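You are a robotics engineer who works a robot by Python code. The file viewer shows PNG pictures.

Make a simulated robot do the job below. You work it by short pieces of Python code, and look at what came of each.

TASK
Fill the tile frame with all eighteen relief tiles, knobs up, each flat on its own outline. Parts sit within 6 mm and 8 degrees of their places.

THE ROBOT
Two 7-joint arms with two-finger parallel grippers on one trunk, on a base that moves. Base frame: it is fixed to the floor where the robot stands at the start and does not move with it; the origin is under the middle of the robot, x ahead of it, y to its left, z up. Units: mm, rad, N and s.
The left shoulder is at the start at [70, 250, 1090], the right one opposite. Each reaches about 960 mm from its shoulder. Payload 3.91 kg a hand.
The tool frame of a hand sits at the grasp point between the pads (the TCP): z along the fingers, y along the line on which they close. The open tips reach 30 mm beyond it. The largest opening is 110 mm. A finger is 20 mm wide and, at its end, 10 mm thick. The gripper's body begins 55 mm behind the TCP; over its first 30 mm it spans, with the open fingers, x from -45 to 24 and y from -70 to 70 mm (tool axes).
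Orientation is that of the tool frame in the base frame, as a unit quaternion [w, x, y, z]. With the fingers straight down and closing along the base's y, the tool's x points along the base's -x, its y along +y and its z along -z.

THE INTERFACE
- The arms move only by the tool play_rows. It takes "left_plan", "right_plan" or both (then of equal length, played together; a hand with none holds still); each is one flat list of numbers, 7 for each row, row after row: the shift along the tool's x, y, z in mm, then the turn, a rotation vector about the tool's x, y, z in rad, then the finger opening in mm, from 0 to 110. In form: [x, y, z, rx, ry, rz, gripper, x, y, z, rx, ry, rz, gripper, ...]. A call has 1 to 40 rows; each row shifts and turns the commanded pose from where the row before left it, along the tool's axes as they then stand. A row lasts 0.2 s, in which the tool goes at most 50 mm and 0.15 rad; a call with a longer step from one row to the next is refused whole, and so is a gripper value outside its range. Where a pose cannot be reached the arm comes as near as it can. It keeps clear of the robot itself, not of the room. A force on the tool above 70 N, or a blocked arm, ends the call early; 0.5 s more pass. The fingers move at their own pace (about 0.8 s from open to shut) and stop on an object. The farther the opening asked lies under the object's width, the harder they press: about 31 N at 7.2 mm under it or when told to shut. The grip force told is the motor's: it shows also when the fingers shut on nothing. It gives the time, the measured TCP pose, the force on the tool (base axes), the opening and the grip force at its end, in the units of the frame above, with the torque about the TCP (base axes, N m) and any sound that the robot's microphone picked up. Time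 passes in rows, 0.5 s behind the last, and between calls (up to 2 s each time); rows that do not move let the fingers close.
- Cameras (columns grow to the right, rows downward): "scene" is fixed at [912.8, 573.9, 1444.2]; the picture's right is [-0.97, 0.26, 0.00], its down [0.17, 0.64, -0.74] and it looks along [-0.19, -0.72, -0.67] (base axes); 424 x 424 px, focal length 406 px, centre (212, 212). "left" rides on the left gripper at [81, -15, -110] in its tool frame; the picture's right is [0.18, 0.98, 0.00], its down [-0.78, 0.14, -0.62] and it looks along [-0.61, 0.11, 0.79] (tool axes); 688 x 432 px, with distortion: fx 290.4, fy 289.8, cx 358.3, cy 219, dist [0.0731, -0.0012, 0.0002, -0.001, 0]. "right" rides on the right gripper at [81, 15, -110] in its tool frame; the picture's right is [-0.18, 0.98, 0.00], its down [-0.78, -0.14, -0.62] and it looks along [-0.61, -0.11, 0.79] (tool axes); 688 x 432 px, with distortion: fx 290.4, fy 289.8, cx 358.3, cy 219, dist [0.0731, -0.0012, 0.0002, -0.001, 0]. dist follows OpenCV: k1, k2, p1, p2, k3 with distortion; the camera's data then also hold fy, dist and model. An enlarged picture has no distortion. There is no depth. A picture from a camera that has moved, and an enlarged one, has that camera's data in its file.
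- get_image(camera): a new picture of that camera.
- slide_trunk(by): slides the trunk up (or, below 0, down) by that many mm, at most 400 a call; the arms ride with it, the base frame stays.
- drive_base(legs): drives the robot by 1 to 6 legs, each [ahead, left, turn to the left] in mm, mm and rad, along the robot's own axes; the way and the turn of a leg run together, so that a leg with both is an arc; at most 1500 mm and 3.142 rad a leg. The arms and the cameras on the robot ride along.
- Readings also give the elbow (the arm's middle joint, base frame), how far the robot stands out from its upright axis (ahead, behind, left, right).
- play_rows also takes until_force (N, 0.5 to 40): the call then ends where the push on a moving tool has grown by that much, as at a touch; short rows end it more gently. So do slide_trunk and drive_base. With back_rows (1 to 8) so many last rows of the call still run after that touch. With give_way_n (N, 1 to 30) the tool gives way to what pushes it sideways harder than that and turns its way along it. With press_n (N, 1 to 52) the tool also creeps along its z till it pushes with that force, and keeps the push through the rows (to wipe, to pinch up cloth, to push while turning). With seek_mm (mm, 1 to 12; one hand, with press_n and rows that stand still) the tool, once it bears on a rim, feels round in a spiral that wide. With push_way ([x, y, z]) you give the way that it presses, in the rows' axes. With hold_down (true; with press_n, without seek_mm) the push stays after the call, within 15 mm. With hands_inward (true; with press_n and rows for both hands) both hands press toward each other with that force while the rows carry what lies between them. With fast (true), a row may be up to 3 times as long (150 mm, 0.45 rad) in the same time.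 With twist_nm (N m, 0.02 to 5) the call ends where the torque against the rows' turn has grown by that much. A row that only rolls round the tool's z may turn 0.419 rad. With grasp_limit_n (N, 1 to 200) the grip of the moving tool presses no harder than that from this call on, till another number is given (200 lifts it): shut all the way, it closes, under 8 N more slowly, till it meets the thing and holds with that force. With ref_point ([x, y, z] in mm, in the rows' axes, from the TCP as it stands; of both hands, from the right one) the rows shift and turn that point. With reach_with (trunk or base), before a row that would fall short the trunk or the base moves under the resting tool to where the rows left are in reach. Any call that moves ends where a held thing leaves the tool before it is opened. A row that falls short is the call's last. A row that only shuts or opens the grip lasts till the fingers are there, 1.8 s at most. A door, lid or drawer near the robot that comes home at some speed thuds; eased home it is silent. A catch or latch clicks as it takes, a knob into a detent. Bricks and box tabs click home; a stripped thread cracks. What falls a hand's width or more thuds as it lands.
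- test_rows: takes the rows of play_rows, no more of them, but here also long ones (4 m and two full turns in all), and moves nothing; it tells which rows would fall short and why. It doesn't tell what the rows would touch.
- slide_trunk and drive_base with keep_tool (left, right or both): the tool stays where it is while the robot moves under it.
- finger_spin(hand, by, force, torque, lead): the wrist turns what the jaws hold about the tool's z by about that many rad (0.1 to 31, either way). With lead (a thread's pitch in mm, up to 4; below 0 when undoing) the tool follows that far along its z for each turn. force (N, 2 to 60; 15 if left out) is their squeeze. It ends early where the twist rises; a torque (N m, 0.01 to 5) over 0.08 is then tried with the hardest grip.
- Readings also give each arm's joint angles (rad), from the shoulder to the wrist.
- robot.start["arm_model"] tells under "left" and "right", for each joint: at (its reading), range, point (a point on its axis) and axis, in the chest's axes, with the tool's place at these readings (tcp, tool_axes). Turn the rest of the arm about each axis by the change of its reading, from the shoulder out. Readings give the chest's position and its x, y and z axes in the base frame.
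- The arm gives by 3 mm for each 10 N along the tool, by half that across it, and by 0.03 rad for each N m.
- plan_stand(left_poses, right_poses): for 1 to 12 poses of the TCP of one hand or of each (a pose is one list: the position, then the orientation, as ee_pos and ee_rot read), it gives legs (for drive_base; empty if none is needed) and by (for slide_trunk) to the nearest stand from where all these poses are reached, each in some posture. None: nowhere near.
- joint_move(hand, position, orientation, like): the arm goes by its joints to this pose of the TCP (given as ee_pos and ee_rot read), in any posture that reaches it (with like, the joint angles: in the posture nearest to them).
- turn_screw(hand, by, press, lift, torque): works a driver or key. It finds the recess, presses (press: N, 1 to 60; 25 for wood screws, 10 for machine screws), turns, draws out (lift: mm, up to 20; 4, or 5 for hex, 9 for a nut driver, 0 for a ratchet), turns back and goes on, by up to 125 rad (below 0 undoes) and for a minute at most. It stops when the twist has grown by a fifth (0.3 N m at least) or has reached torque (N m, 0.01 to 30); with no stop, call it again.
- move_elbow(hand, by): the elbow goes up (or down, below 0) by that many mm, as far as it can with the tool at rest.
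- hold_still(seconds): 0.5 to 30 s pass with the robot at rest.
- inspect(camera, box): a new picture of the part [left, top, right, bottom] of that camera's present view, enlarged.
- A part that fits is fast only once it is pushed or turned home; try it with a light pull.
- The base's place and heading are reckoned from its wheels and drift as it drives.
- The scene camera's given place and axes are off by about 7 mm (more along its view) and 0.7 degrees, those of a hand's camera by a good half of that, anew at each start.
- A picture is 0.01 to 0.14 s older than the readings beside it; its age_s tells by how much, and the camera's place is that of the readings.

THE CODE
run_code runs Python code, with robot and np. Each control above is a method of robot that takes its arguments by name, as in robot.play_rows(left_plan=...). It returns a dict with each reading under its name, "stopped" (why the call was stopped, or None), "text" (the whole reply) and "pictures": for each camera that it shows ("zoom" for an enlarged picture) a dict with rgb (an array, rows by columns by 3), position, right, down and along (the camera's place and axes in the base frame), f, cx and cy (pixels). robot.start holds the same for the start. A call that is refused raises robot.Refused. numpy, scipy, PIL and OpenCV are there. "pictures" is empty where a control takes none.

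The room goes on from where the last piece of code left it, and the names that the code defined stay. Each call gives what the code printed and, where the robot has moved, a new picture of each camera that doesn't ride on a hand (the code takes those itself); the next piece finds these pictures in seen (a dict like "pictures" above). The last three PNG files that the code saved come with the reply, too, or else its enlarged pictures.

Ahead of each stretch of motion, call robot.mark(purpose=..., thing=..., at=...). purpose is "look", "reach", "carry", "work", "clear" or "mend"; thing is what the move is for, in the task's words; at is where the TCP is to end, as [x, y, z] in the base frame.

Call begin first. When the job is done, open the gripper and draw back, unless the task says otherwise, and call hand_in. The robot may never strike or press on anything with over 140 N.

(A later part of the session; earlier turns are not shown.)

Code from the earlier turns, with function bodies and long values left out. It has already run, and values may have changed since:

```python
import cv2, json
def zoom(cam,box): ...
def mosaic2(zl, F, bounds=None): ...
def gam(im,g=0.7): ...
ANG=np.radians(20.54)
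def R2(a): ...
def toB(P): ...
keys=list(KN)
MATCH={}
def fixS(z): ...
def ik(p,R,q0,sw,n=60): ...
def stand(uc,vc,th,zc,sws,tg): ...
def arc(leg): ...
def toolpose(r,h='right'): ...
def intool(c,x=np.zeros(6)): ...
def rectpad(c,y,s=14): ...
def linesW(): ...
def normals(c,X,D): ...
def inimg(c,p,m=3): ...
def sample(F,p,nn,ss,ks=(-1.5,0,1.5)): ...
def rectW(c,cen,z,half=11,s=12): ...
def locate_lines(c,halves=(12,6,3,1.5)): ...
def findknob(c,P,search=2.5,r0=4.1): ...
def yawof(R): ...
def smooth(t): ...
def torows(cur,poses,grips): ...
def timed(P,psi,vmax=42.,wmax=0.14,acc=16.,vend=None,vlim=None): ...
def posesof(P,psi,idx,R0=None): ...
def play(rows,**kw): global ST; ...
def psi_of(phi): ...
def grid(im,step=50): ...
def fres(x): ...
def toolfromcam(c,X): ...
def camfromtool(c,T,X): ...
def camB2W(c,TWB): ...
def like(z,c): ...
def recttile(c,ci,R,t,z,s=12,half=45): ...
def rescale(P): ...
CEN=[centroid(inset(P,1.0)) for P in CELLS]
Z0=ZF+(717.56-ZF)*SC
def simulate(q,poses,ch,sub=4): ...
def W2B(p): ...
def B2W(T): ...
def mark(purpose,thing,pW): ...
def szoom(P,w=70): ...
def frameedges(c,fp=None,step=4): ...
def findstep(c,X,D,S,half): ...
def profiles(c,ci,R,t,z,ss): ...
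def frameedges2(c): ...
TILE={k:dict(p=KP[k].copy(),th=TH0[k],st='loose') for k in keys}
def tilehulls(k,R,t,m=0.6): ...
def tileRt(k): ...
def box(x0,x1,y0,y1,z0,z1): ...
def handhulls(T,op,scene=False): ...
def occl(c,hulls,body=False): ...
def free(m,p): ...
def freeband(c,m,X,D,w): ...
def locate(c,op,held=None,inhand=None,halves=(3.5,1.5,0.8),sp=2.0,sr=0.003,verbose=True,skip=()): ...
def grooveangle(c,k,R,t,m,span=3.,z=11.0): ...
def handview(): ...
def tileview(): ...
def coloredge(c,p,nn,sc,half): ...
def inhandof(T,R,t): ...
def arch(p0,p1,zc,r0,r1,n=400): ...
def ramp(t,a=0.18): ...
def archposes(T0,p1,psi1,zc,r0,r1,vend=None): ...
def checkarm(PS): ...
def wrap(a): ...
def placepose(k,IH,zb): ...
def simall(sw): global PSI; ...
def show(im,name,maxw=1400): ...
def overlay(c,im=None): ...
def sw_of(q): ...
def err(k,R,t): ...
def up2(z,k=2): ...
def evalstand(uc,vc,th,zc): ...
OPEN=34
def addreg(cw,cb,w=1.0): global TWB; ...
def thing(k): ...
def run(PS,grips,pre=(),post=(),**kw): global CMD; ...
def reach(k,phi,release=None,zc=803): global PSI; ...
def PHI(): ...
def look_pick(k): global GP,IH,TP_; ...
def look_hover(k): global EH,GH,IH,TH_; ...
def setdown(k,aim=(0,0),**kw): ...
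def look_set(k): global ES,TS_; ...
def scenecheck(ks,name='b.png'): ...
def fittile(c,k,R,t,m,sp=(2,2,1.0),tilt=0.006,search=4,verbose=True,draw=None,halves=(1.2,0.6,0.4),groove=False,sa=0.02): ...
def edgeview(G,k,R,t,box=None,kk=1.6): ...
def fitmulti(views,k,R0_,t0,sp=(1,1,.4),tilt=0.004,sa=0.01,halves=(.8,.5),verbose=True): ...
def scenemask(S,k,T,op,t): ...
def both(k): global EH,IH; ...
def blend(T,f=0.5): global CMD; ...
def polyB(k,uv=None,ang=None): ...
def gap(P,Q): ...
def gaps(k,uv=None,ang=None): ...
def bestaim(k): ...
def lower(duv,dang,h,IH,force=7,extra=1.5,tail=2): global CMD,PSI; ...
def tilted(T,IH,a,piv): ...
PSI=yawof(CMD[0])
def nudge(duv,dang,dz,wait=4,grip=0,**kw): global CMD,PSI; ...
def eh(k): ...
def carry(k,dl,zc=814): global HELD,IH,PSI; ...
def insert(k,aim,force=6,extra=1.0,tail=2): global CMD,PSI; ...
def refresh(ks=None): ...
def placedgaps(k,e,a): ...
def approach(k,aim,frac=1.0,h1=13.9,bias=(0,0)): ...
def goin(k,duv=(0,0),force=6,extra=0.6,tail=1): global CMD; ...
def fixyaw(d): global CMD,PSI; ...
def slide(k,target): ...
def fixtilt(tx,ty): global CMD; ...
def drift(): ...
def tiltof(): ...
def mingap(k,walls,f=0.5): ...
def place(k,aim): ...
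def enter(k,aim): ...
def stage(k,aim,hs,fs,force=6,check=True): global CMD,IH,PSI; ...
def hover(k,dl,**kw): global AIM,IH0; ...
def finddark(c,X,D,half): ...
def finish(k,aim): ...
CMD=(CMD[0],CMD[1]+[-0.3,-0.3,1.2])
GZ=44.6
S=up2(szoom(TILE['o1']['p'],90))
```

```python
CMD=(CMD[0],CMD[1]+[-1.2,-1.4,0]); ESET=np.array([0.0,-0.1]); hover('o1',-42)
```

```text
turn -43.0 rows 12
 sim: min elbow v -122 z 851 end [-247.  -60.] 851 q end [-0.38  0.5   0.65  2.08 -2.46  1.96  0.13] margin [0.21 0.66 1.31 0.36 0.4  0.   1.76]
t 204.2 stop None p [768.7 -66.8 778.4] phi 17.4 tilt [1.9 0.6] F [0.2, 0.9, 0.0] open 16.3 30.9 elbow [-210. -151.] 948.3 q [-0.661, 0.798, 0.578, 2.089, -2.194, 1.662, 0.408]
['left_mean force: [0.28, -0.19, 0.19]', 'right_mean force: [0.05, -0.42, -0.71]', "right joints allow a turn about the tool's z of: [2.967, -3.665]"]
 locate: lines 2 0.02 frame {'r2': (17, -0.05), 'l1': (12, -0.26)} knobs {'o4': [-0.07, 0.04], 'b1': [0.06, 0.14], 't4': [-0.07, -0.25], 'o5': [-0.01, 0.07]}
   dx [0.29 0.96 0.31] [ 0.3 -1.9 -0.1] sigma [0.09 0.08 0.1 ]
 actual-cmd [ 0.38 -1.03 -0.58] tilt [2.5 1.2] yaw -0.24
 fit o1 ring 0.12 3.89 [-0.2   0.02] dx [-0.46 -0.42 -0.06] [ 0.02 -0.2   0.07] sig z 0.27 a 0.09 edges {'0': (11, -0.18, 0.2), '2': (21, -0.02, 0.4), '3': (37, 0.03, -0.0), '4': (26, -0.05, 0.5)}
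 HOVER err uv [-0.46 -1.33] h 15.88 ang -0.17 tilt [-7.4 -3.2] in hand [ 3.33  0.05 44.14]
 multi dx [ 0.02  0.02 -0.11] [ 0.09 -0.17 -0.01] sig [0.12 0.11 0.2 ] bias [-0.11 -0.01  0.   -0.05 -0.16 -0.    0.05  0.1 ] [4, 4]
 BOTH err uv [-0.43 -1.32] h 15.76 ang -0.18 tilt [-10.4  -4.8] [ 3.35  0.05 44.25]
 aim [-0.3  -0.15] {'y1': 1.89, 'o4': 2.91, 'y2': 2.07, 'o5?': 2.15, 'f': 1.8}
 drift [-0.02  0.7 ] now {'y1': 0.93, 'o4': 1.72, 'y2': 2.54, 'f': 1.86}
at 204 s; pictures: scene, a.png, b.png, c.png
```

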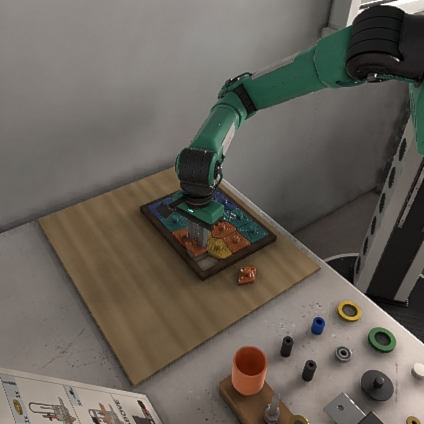

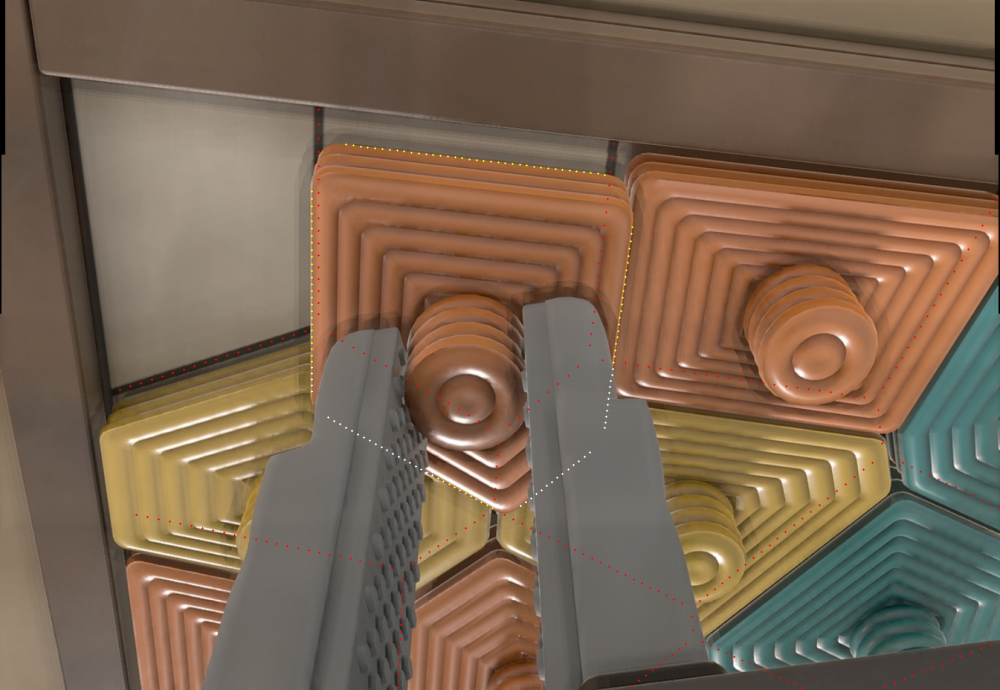

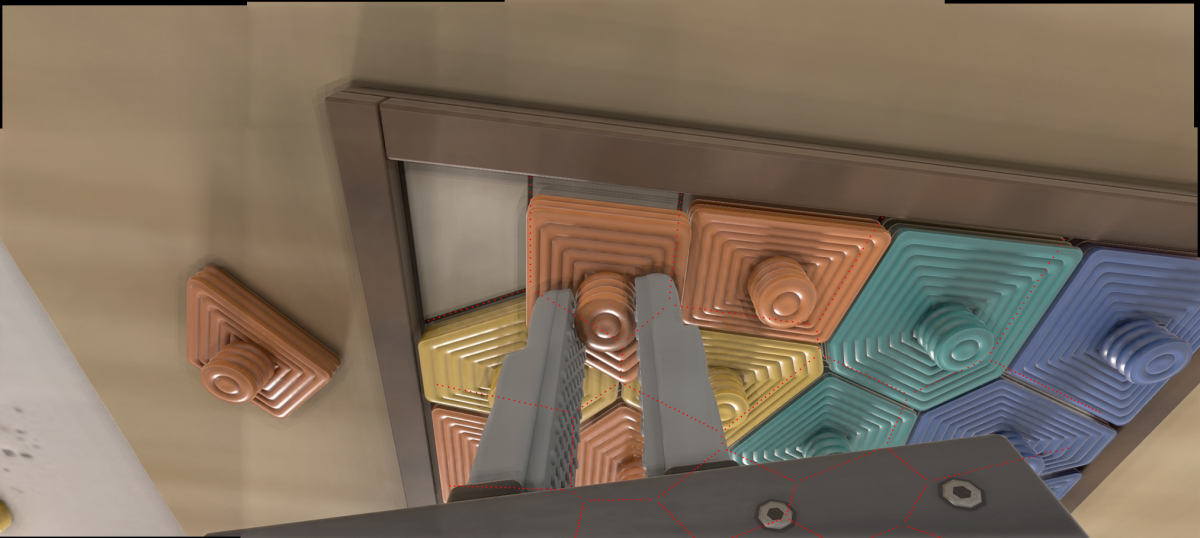

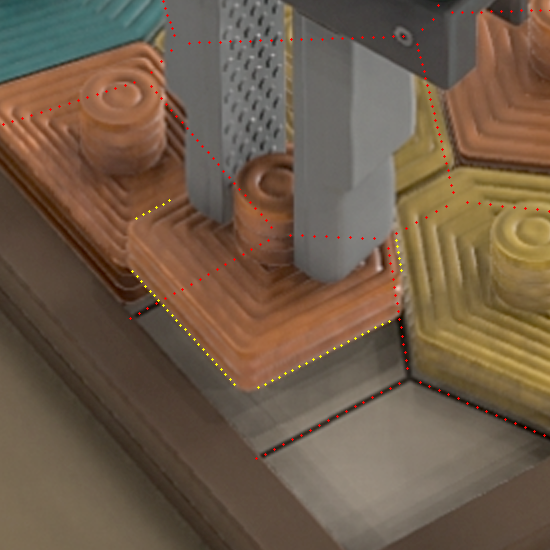

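```python
ESET=np.array([0.1,-0.5]); print(place('o1',np.array([-0.2,-0.3])))
```

```text
t 204.8 stop None p [768.7 -63.6 777.6] phi 17.4 tilt [1.9 0.6] F [-1.2, -0.8, -1.2] open 16.3 30.9 elbow [-207. -149.] 945.5 q [-0.654, 0.801, 0.569, 2.084, -2.197, 1.658, 0.412]
["right joints allow a turn about the tool's z of: [2.967, -3.665]"]
 steered [0.28 0.6 ] 0.0
 locate: lines 2 0.01 frame {'r2': (16, -0.05), 'l1': (12, -0.25)} knobs {'o4': [-0.08, 0.05], 'b1': [0.05, 0.15], 't4': [-0.06, -0.24], 'o5': [-0.01, 0.1]}
   dx [0.04 0.69 0.08] [ 0.1 -2.1  0.5] sigma [0.09 0.08 0.1 ]
 actual-cmd [ 0.47 -0.66 -0.35] tilt [1.5 0.8] yaw -0.26
 fit o1 ring 0.12 3.90 [-0.15  0.09] dx [ 0.06 -0.1   0.1 ] [-0.12 -0.11  0.1 ] sig z 0.27 a 0.09 edges {'0': (11, -0.09, 0.3), '2': (22, 0.11, -0.1), '3': (37, 0.04, 0.0), '4': (26, 0.0, 0.6)}
 HOVER err uv [ 0.04 -0.53] h 14.22 ang -0.10 tilt [-11.3  -2.2] in hand [ 3.34  0.17 44.15]
 in-hand change 0.16
 gaps {'y1': 1.84, 'o4': 2.51, 'y2': 2.57, 'o5?': 2.5, 'f': 1.42} drift [-0.2  0.2]
t 205.8 stop None p [768.4 -65.5 774. ] phi 17.4 tilt [1.9 0.6] F [-0.3, 0.4, -0.8] open 16.3 31.2 elbow [-209. -152.] 953.7 q [-0.656, 0.798, 0.565, 2.077, -2.201, 1.651, 0.407]
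["right joints allow a turn about the tool's z of: [2.967, -3.665]"]
 steered [-0.  0.] 0.0
 locate: lines 0 0.00 frame {'r2': (16, -0.04), 'l1': (12, -0.25), 'l2': (3, 0.1)} knobs {'o4': [-0.1, 0.07], 'b1': [0.06, 0.14], 't4': [-0.05, -0.22], 'o5': [-0.02, 0.06]}
   dx [ 0.85 -0.04 -0.45] [-0.7 -3.2 -0.6] sigma [0.1 0.1 0.1]
 actual-cmd [ 1.3  -1.31  0.67] tilt [2.4 0.9] yaw -0.23
 fit o1 ring 0.12 3.91 [-0.13 -0.06] dx [-0.01  0.13  0.02] [ 0.11 -0.11 -0.03] sig z 0.27 a 0.08 edges {'0': (11, -0.13, 0.4), '2': (21, -0.02, 0.2), '3': (37, 0.04, -0.0), '4': (27, 0.05, 0.1)}
 HOVER err uv [ 0.64 -1.19] h 10.74 ang -0.20 tilt [-12.1  -6.3] in hand [ 3.42 -0.06 44.23]
 in-hand change 0.13
 gaps {'y1': 1.7, 'o4': 1.78, 'y2': 3.41, 'o5?': 3.15, 'f': 0.78} drift [-0.59  0.83]
t 207.0 stop None p [768.1 -65.1 762.8] phi 17.4 tilt [1.2 2.5] F [-0.5, 0.1, 1.4] open 16.3 30.6 elbow [-206. -148.] 944.2 q [-0.651, 0.792, 0.543, 2.059, -2.215, 1.627, 0.4]
["right joints allow a turn about the tool's z of: [2.967, -3.665]"]
 steered [-0.  0.] 0.0
 locate: lines 0 0.00 frame {'r2': (12, 0.02), 'l1': (12, -0.3), 'l2': (4, 0.08)} knobs {'o4': [-0.05, 0.17], 't4': [-0.0, -0.06], 'o5': [-0.04, 0.05]}
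   dx [ 1.96  0.73 -0.85] [ 0.2 -3.4  1.4] sigma [0.11 0.1  0.1 ]
 rigid err uv [ 0.86 -0.87] h -0.34 ang -0.15 tilt [-8.  -4.8]
 fit o1 ring 0.12 3.93 [0.03 0.01] dx [-0.4  -0.07  0.  ] [-0.01  0.02  0.03] sig z 0.03 a 0.09 edges {'0': (11, 0.12, -1.0), '2': (21, 0.09, -0.1), '4': (27, 0.05, 0.0)}
 SET err uv [ 0.63 -0.78] h 0.00 ang -0.12 tilt [0.3 0.2]
 gaps {'y1': 2.01, 'o4': 2.22, 'y2': 3.22, 'o5?': 2.76, 'f': 0.82} E [ 1.49 -0.82  1.46]
set
at 207 s; pictures: scene, b.png, a.png
```

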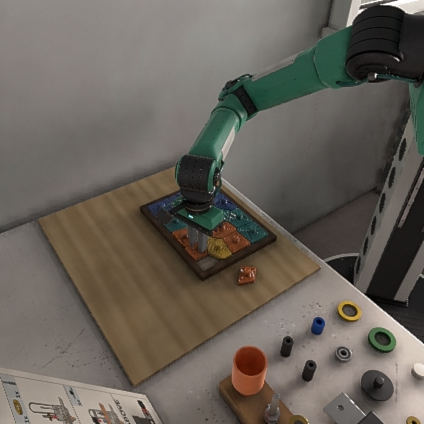

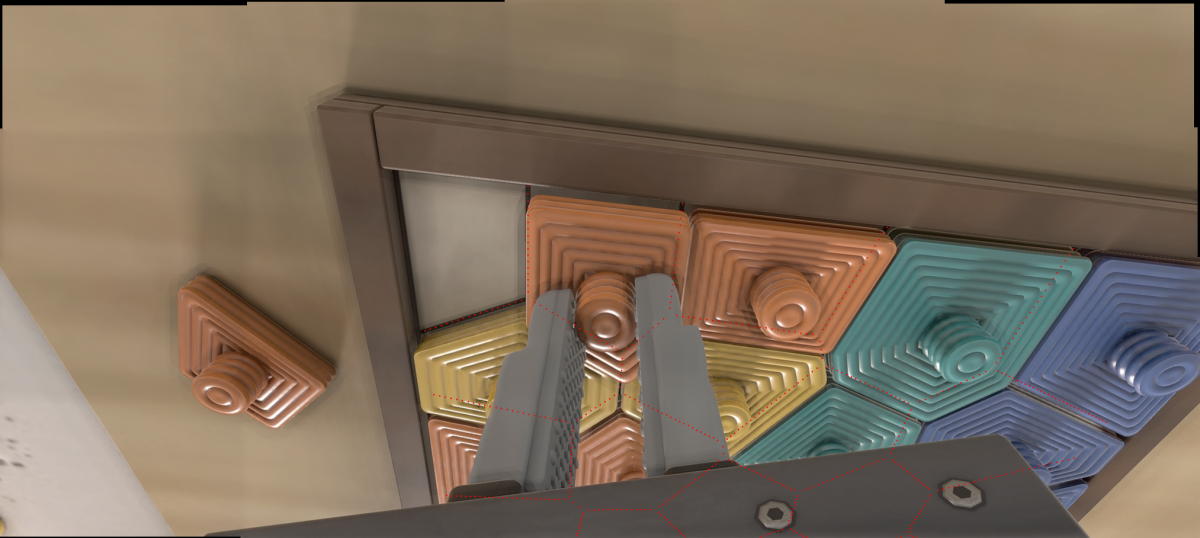

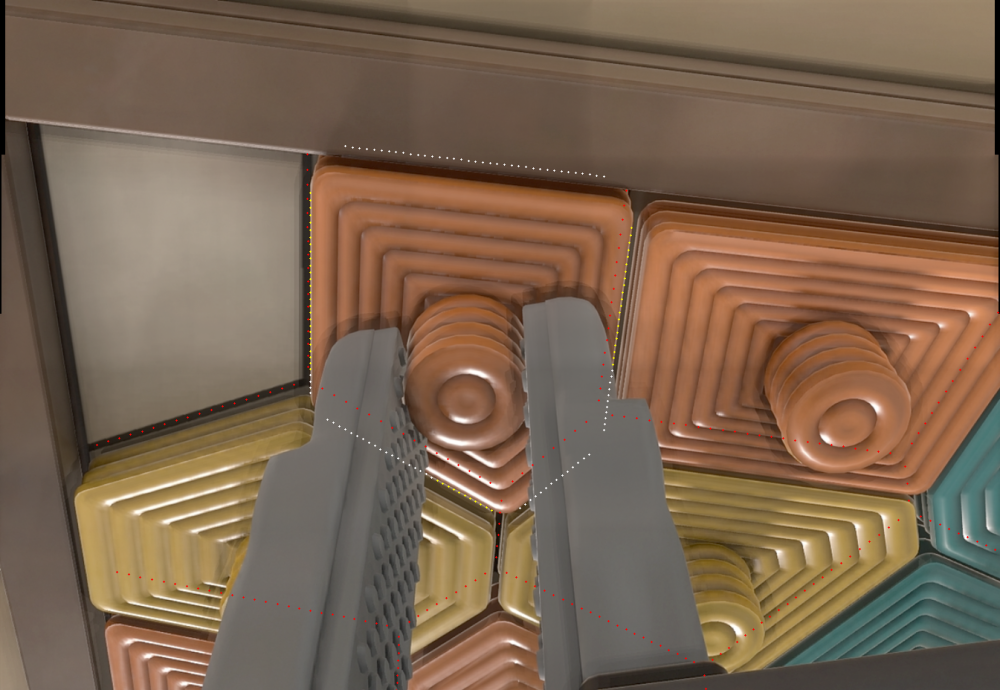

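```python
GZ=44.4; CMD=(CMD[0],CMD[1]+[0.6,-0.5,0])
reach('o5',-5,release='o1'); V,C=look_pick('o5'); refresh()
```

```text
t 207.6 stop None p [770.8 -66.1 762.1] phi 17.4 tilt [-0.6  1.9] F [-0.3, -0.4, -0.2] open 34.4 0.1 elbow [-206. -148.] 944.2 q [-0.651, 0.792, 0.541, 2.054, -2.215, 1.627, 0.398]
['left_mean force: [-0.17, 0.07, -0.11]', 'right_mean force: [0.02, 0.47, 0.92]', "right joints allow a turn about the tool's z of: [2.967, -3.665]"]
 sim: min elbow v -154 z 888 end [-197.  -91.] 888 q end [-0.38  0.7   0.18  2.2  -2.41  1.79  1.04] margin [0.5  1.1  1.99 0.27 0.45 0.16 1.95]
t 209.7 stop None p [674.3  35.  755.9] phi -4.2 tilt [ 2.3 -1.7] F [0.3, -0.6, -0.1] open 34.4 0.1 elbow [-146. -120.] 933.9 q [-0.428, 0.89, 0.098, 2.215, -2.304, 1.639, 1.199]
["right joints allow a turn about the tool's z of: [2.269, -4.538]"]
 locate: lines 0 0.00 frame {'n2': (7, 0.2)} knobs {'o2': [0.06, 0.09], 't3': [0.1, 0.01], 'y2': [-0.12, -0.09], 'o5': [0.01, 0.03]}
   dx [-0.18 -0.76  1.23] [-0.2  0.7  1.1] sigma [0.16 0.14 0.24]
 actual-cmd [-1.62 -0.21  1.12] fk-cmd [-1.38  0.66 -0.16] tilt [ 1.6 -0.1] yaw 0.07
 fit o5 ring 0.12 3.93 [-0.13  0.05] dx [ 0.31 -0.01  0.12] [-0.03 -0.03 -0.06] sig z 0.36 a 0.07 edges {'0': (20, -0.14, -0.4), '1': (12, 0.04, -0.0), '2': (43, 0.05, 0.0), '3': (23, 0.05, -0.1)}
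 in hand [ 1.84  0.31 45.4 ]
 knobs moved {'o1': [0.18, 0.09], 'o2': None, 'y1': [0.02, 0.07], 'o3': [-0.02, 0.39], 't1': [0.04, -0.11], 't2': [-0.03, -0.0], 'o4': [0.02, 0.05], 't3': None, 'b1': [-0.01, 0.06], 't4': [0.13, -0.42], 't5': None, 'b2': [-0.11, -0.18], 'b3': [0.09, -0.23], 'b4': [0.13, -0.38], 'b5': [-0.02, 0.04], 'y2': [-0.23, -0.13], 't6': [-0.07, 0.24]}
at 210 s; pictures: scene, a.png
```

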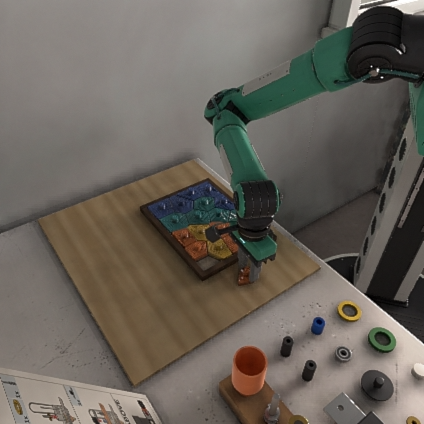

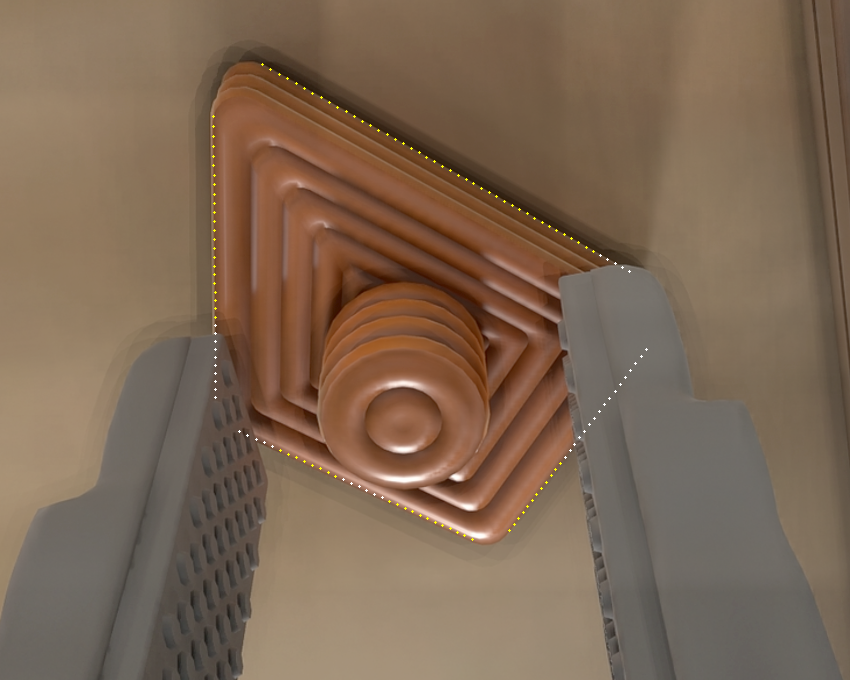

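```python
ESET=np.array([0.0,-0.2]); hover('o5',135,zc=806)
```

```text
turn 135.4 rows 21
 sim: min elbow v -180 z 943 end [-112. -179.] 1089 q end [-0.92  1.24  0.49  2.09 -1.99  1.29 -1.23] margin [0.22 1.3  2.05 0.27 0.58 0.33 1.77]
t 215.2 stop None p [758.5 -21.5 780.5] phi 130.7 tilt [-2.4 -1.4] F [0.5, -0.2, -0.2] open 16.3 31.2 elbow [-118. -174.] 1052.3 q [-0.808, 1.155, 0.44, 2.098, -2.03, 1.375, -1.267]
['left_mean force: [0.02, -0.42, 0.14]', 'right_mean force: [0.25, 0.31, -0.47]', "right joints allow a turn about the tool's z of: [4.712, -1.745]"]
 locate: lines 0 0.00 frame {} knobs {'o2': [0.07, 0.26], 'y1': [0.04, 0.01], 'o3': [0.1, -0.48], 't1': [0.11, -0.45], 't2': [-0.09, 0.08], 'y2': [-0.18, -0.04], 't6': [-0.12, 0.02]}
   dx [-0.28 -0.67  0.15] [ 3.   1.2 -0. ] sigma [0.11 0.22 0.32]
 actual-cmd [ 1.09 -0.39 -1.18] tilt [-3.   2.8] yaw -0.44
 fit o5 ring 0.12 3.97 [-0.09  0.1 ] dx [-0.02 -0.27  0.35] [-0.11 -0.06 -0.3 ] sig z 0.29 a 0.10 edges {'0': (11, 0.15, 1.2), '1': (5, 0.18, -0.1), '2': (48, 0.05, -0.2), '3': (22, 0.13, 0.4)}
 HOVER err uv [ 0.7  -0.82] h 15.68 ang -0.74 tilt [ 0.8 -0.4] in hand [ 1.72 -0.24 45.05]
 multi dx [-0.28  0.26  0.64] [ 0.02 -0.15  0.19] sig [0.11 0.13 0.19] bias [0.13 0.14 0.01 0.08 0.03 0.01 0.15 0.2 ] [4, 4]
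 BOTH err uv [ 0.53 -0.48] h 16.32 ang -0.54 tilt [-1.8 -0.8] [ 2.1  -0.16 44.41]
 aim [-0.3 -0.3] {'o1': 2.46, 'y2': 1.68, 'f': 1.8, 'l': 1.9}
 drift [-0.67  0.39] now {'o1': 2.13, 'y2': 2.36, 'f': 0.81, 'l': 1.78}
at 215 s; pictures: scene, a.png, b.png, c.png
```

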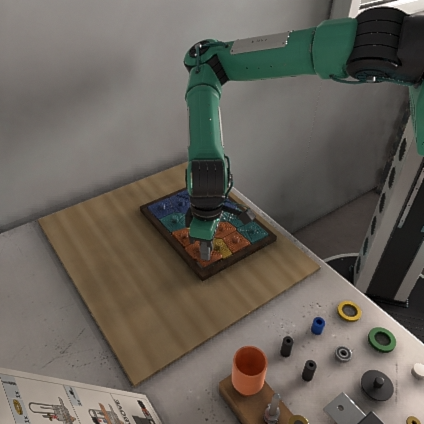

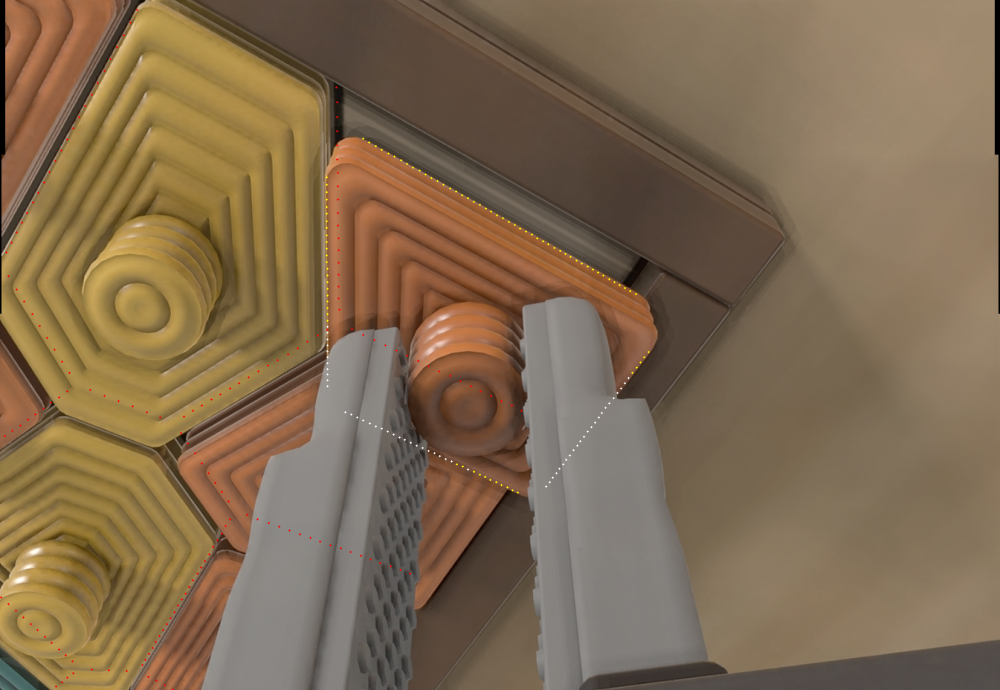

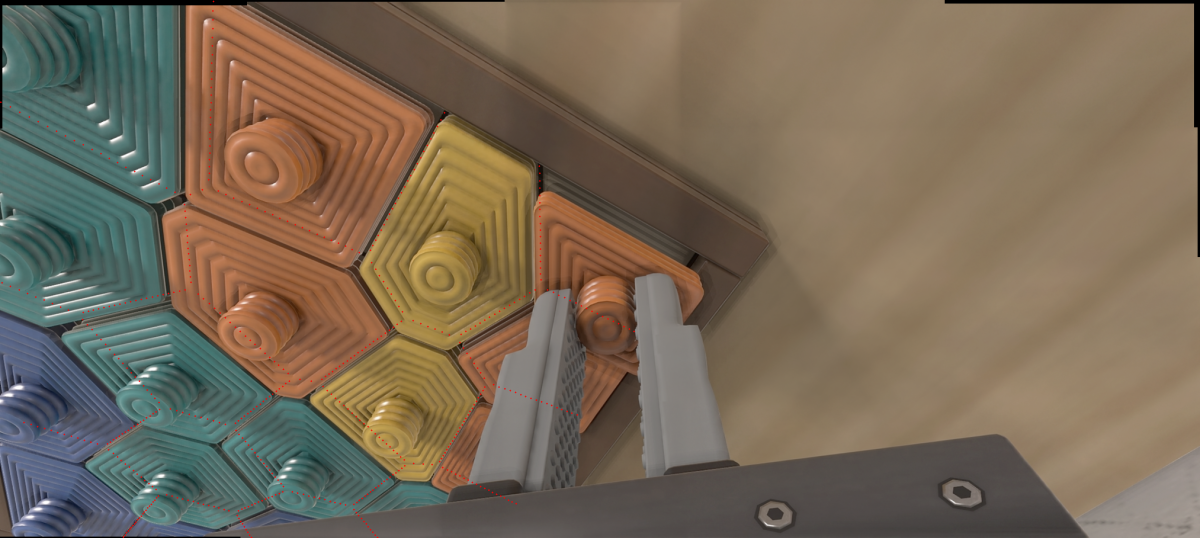

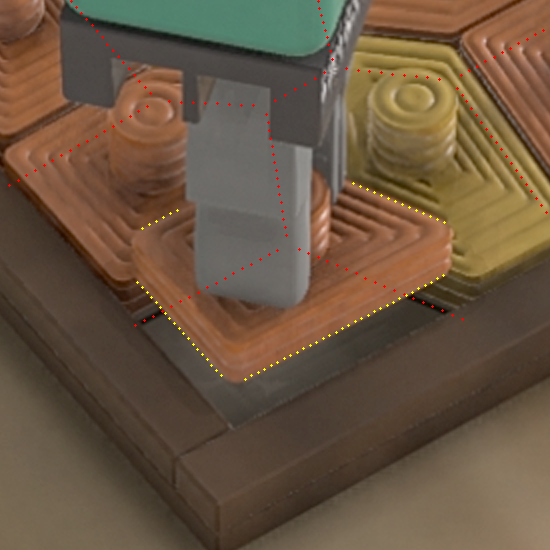

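```python
ESET=np.array([0.6,-0.4]); k='o5'
ok=stage(k,(0.0,-0.1),[13.9],[1])
if ok and mingap(k,False)>=0.9:
    h=eh(k)[2]; ok=stage(k,(-0.2,-0.3),[h-1.3,h-3,9.8],[0,.3,1]); print(ok)
    both(k); print(gaps(k,*eh(k)[:2]))
```

```text
t 215.8 stop None p [757.7 -22.3 778.4] phi 131.3 tilt [-3.9  1. ] F [0.8, 0.3, -0.2] open 16.3 31.3 elbow [-116. -174.] 1053.4 q [-0.808, 1.157, 0.436, 2.094, -2.028, 1.37, -1.276]
["right joints allow a turn about the tool's z of: [4.712, -1.745]"]
 steered [-0.  0.] 0.43
 locate: lines 0 0.00 frame {} knobs {'o2': [0.05, 0.17], 'y1': [0.02, 0.0], 'o3': [0.11, -0.47], 't1': [0.01, -0.17], 't2': [-0.01, 0.1], 'y2': [-0.21, -0.11], 't6': [-0.05, 0.07]}
   dx [-0.8   0.42  0.5 ] [ 3.1  1.3 -0. ] sigma [0.11 0.22 0.3 ]
 actual-cmd [ 1.17 -0.47 -0.19] tilt [-4.3  2.7] yaw -0.36
 fit o5 ring 0.12 3.93 [-0.13  0.04] dx [0.1  0.09 0.1 ] [-0.06 -0.12  0.21] sig z 0.29 a 0.09 edges {'0': (13, 0.16, -0.0), '1': (5, 0.07, -0.0), '2': (48, 0.03, -0.0), '3': (22, -0.04, 0.1)}
 HOVER err uv [ 0.64 -0.52] h 15.00 ang 0.17 tilt [-2.7  0.4] in hand [ 2.060e+00 -3.000e-02  4.431e+01]
 in-hand change 0.16
 gaps {'o1': 2.19, 'y2': 2.35, 'f': 0.8, 'l': 2.04} drift [-0.36  0.18]
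t 216.8 stop None p [757.6 -21.4 772.1] phi 131.3 tilt [-2.4 -1.5] F [0.1, -1.0, 0.2] open 16.3 30.7 elbow [-114. -173.] 1050.9 q [-0.799, 1.161, 0.41, 2.087, -2.037, 1.356, -1.272]
["right joints allow a turn about the tool's z of: [4.712, -1.745]"]
 steered [-0.48  0.03] 0.0
 locate: lines 0 0.00 frame {} knobs {'o2': [0.05, 0.21], 'y1': [0.0, 0.07], 'o3': [0.08, -0.42], 't1': [0.01, -0.13], 't2': [-0.03, 0.12], 'y2': [-0.18, -0.07]}
   dx [-0.52 -1.07 -0.16] [ 4.4  1.5 -0.7] sigma [0.11 0.24 0.31]
 actual-cmd [ 0.96  0.11 -0.89] tilt [-4.7  2.9] yaw -0.38
 fit o5 ring 0.12 3.95 [-0.04  0.1 ] dx [-0.13  0.08  0.31] [-0.09 -0.03  0.16] sig z 0.29 a 0.09 edges {'0': (11, 0.1, 0.0), '1': (6, 0.15, 0.0), '2': (48, 0.05, -0.0), '3': (22, 0.16, -0.1)}
 HOVER err uv [-0.07  0.22] h 9.31 ang 0.11 tilt [-0.7  0.7] in hand [ 2.25 -0.15 44.1 ]
 in-hand change 0.35
 gaps {'o1': 2.95, 'y2': 2.05, 'f': 1.53, 'l': 1.34} drift [-0.36 -0.25]
True
 multi dx [-0.1   0.11  0.28] [-0.09 -0.14  0.  ] sig [0.11 0.13 0.19] bias [ 0.07  0.13  0.    0.14  0.06 -0.09  0.16 -0.09] [4, 4]
 BOTH err uv [-0.12  0.35] h 9.59 ang 0.11 tilt [-3.2  2.3] [ 2.39 -0.11 43.82]
{'o1': 3.09, 'y2': 2.06, 'f': 1.59, 'l': 1.2}
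at 217 s; pictures: scene, a.png, b.png, c.png
```

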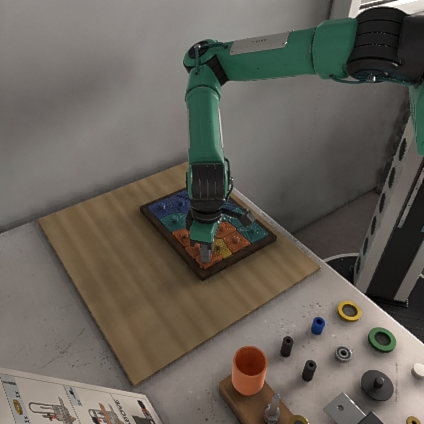

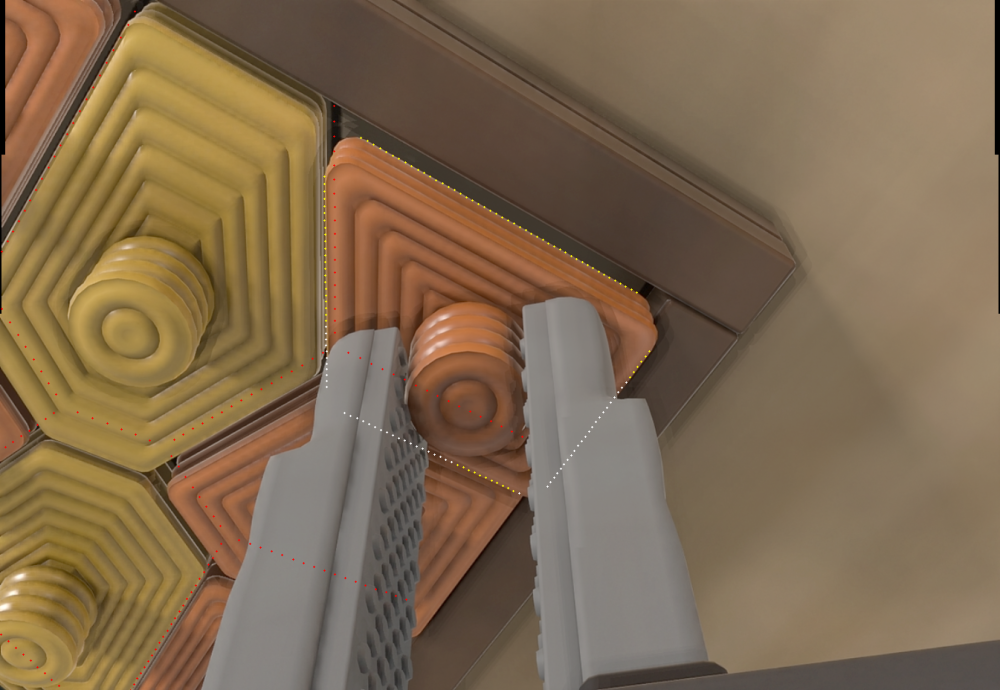

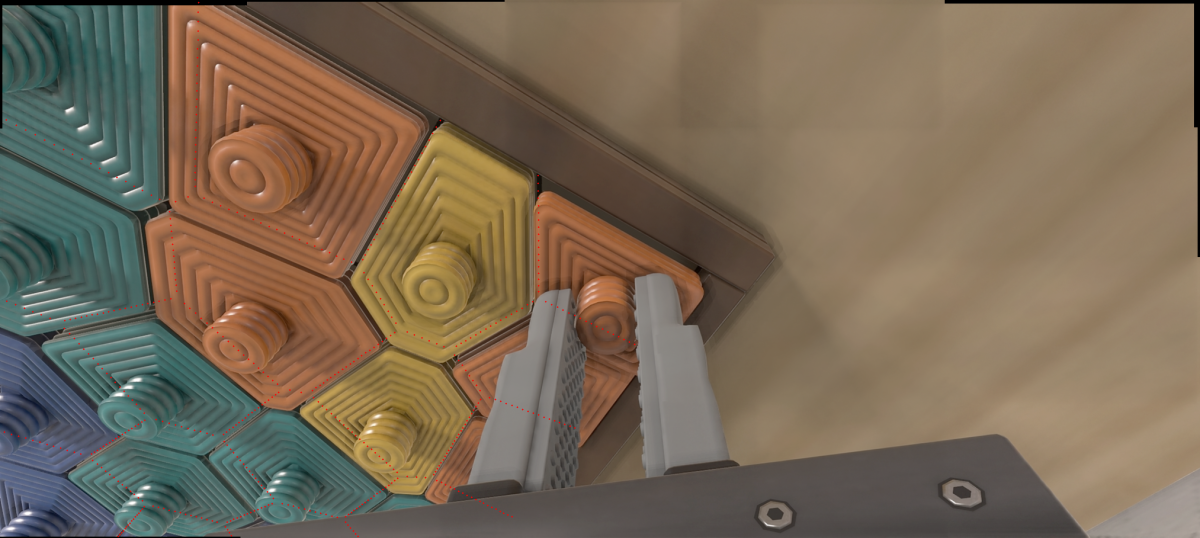

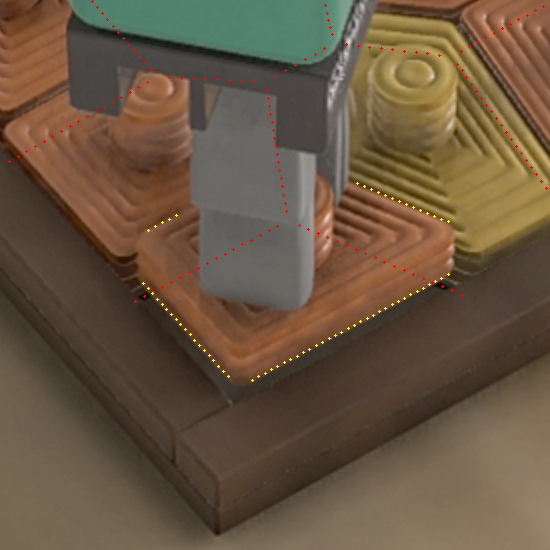

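```python
ESET=np.array([0.9,-0.1]); h=eh(k)[2]
stage(k,(-0.5,-0.4),[h-0.7,h-3.5,1.8,-1.1],[.8,1,1,1],check=False)
```

```text
t 218.0 stop None p [755.8 -22.8 764.2] phi 131.3 tilt [-2.4 -1.5] F [-0.9, -1.3, 1.7] open 16.3 31.4 elbow [-112. -172.] 1054.5 q [-0.789, 1.162, 0.38, 2.073, -2.049, 1.335, -1.271]
["right joints allow a turn about the tool's z of: [4.887, -1.745]"]
 steered [-0.29 -0.63] 0.0
 locate: lines 0 0.00 frame {} knobs {'o2': [0.09, 0.38], 'y1': [-0.03, -0.0], 'o3': [0.08, -0.36], 't2': [-0.02, -0.0], 'y2': [-0.31, 0.01]}
   dx [-0.34 -0.19  0.34] [1.6 0.5 0.2] sigma [0.13 0.26 0.31]
 rigid err uv [-0.45 -0.83] h 0.04 ang -0.02 tilt [-2.8  2.7]
 fit o5 ring 0.12 3.93 [-0.17  0.1 ] dx [0.08 0.12 0.  ] [-0.03 -0.04  0.16] sig z 0.03 a 0.07 edges {'0': (13, 0.27, 0.1), '1': (6, 0.08, -0.0), '2': (48, 0.06, 0.0), '3': (22, -0.08, -0.2)}
 SET err uv [-0.33 -0.77] h 0.00 ang 0.14 tilt [-0.6  0.5]
 gaps {'o1': 1.98, 'y2': 1.39, 'f': 1.79, 'l': 2.29} E [ 0.76 -0.08  0.84]
at 218 s; pictures: scene, a.png
```

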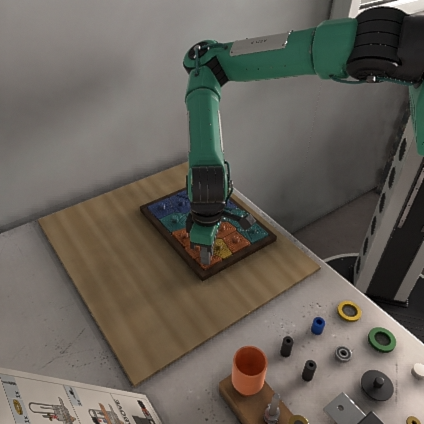

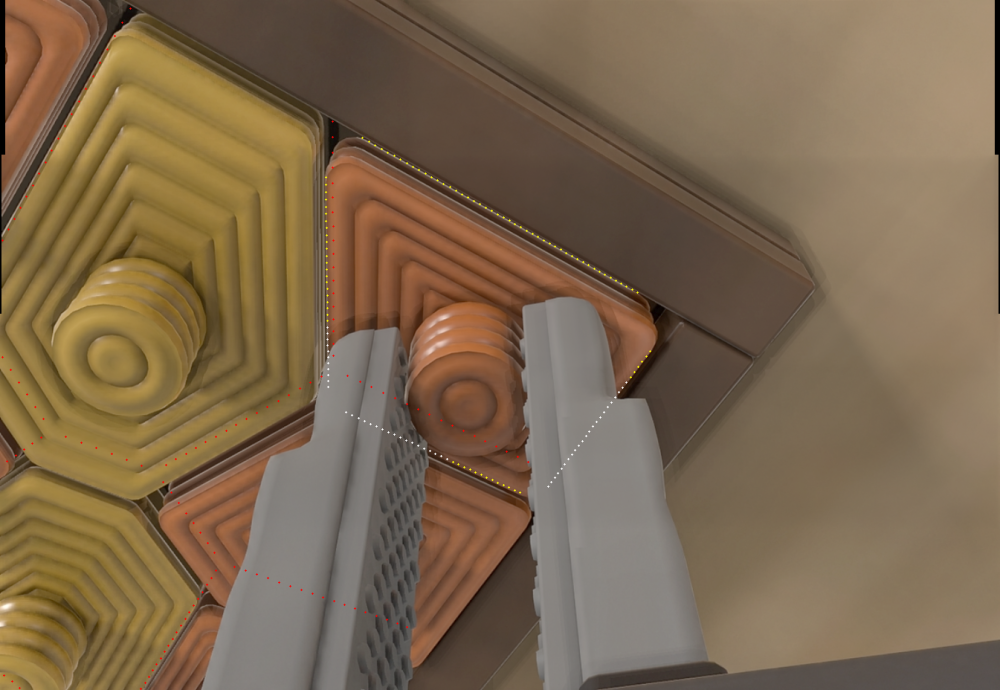

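```python
p0=CMD[1]; duv=np.array([215,75])-toB(p0); p3=np.r_[p0[:2]+R2(ANG)@duv,905]
p1=p0+[0,0,95]; p2=np.r_[p0[:2]+0.15*(p3-p0)[:2],895]
tt=np.linspace(0,1,400)[:,None]; P=(1-tt)**3*p0+3*(1-tt)**2*tt*p1+3*(1-tt)*tt**2*p2+tt**3*p3
s=np.r_[0,np.cumsum(np.linalg.norm(np.diff(P,axis=0),axis=1))]; n=9; x=np.arange(1,n+1)/n; sx=s[-1]*(3*x**2-2*x**3)
Q=np.array([np.interp(sx,s,P[:,i]) for i in range(3)]).T; print((Q-p0).round(1))
PS=[(CMD[0],q) for q in Q]
tx=robot.test_rows(right_plan=torows(CMD,PS,[OPEN]*n))['text']; v=checkarm(PS); print(tx,v)
if tx.startswith('every') and v>-215:
    mark('clear',thing('o5'),p3); play([0,0,0,0,0,0,OPEN]); run(PS,[OPEN]*n)
```

```text
[[1.000e-01 0.000e+00 7.800e+00]
 [9.000e-01 1.000e-01 2.890e+01]
 [5.000e+00 3.000e-01 5.900e+01]
 [1.890e+01 1.200e+00 9.200e+01]
 [4.790e+01 3.000e+00 1.159e+02]
 [8.190e+01 5.100e+00 1.276e+02]
 [1.118e+02 7.000e+00 1.329e+02]
 [1.327e+02 8.300e+00 1.353e+02]
 [1.405e+02 8.800e+00 1.360e+02]]
 sim: min elbow v -181 z 1056 end [ -71. -160.] 1108 q end [-0.74  1.34  0.69  1.78 -1.75  1.55 -1.54] margin [0.31 1.22 1.83 0.38 0.82 0.41 1.46]
every row is in reach -181.17269969949038
t 218.6 stop None p [755.5 -22.9 763.9] phi 131.3 tilt [ 3.4 -2.9] F [0.0, -1.0, -1.1] open 34.3 0.0 elbow [-112. -172.] 1054.5 q [-0.791, 1.162, 0.379, 2.079, -2.058, 1.335, -1.264]
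['left_mean force: [-0.12, -0.13, -0.2]', 'right_mean force: [-0.43, 0.06, 0.4]', "right joints allow a turn about the tool's z of: [4.887, -1.745]"]
 sim: min elbow v -181 z 1056 end [ -71. -160.] 1108 q end [-0.74  1.34  0.7   1.78 -1.75  1.55 -1.54] margin [0.31 1.22 1.83 0.38 0.82 0.41 1.46]
t 220.9 stop None p [896.8 -13.  900.4] phi 131.3 tilt [ 1.9 -0.5] F [0.3, -0.1, 0.4] open 34.3 0.0 elbow [ -60. -158.] 1097.2 q [-0.724, 1.325, 0.693, 1.798, -1.765, 1.564, -1.532]
["right joints allow a turn about the tool's z of: [4.712, -1.396]"]
at 221 s; pictures: scene
```

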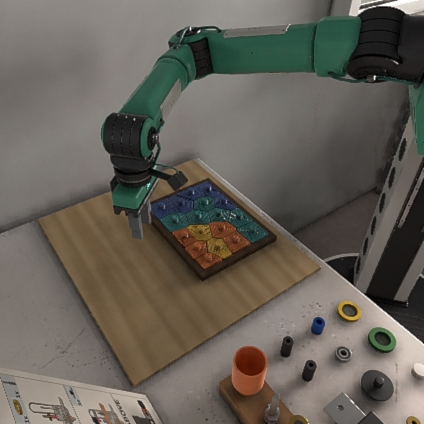

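```python
zl=[fixS(zoom('scene',[u,v,u+70,v+70])) for u in (132,172,212) for v in (170,215)]
M=mosaic2(zl,zl[0]['f']*1.5); im=gam(M['rgb']); res={}
for k in keys:
    S=up2(szoom(TILE[k]['p'])); Q,sc,rr=findknob(S,TILE[k]['p'],r0=3.9)
    if Q is None: print(k,'not seen'); continue
    e=toB(Q+[0.48,0.05,0])-CEN[MATCH[k]]; print(k,'knob off its place',e.round(2),'score %.2f r %.2f'%(sc,rr),'angle at set %.2f'%np.degrees(wrap(TILE[k]['th']-ANG)))
show(im,'a.png',1400)
now=robot.get_image(camera='scene')['pictures']['scene']['rgb']; st=robot.start['pictures']['scene']['rgb']
show(cv2.resize(np.hstack([st,now]),None,fx=2,fy=2,interpolation=cv2.INTER_CUBIC),'b.png',1700)
show(gam(robot.get_image(camera='right')['pictures']['right']['rgb']),'c.png')
```

```text
o1 knob off its place [ 0.8  -0.81] score 0.10 r 3.95 angle at set -0.12
o2 knob off its place [-1.09 -1.56] score 0.09 r 3.88 angle at set -0.37
y1 knob off its place [-0.85  0.4 ] score 0.10 r 3.96 angle at set -0.12
o3 knob off its place [-0.82 -0.78] score 0.10 r 3.99 angle at set 0.03
t1 knob off its place [-1.62 -0.49] score 0.09 r 3.94 angle at set -0.06
t2 knob off its place [ 0.16 -1.07] score 0.09 r 3.97 angle at set 0.51
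o4 knob off its place [-2.02 -1.18] score 0.10 r 3.94 angle at set -0.06
t3 knob off its place [-1.21 -0.7 ] score 0.09 r 3.93 angle at set 0.23
b1 knob off its place [0.04 0.27] score 0.08 r 3.92 angle at set 0.00
t4 knob off its place [-0.78  0.31] score 0.08 r 3.92 angle at set 0.41
t5 knob off its place [-1.57 -0.54] score 0.09 r 3.96 angle at set -0.15
b2 knob off its place [0.1  0.18] score 0.08 r 3.93 angle at set 0.06
b3 knob off its place [-1.45 -1.45] score 0.08 r 3.91 angle at set -0.12
b4 knob off its place [-1.1  -1.02] score 0.08 r 3.89 angle at set -0.32
b5 knob off its place [ 0.1  -0.56] score 0.08 r 3.88 angle at set -0.31
y2 knob off its place [-0.51  0.11] score 0.10 r 3.91 angle at set -0.15
o5 knob off its place [-0.67 -0.4 ] score 0.10 r 4.02 angle at set 0.14
t6 knob off its place [-0.28 -0.15] score 0.09 r 3.92 angle at set 0.00
at 221 s; pictures: a.png, b.png, c.png
```

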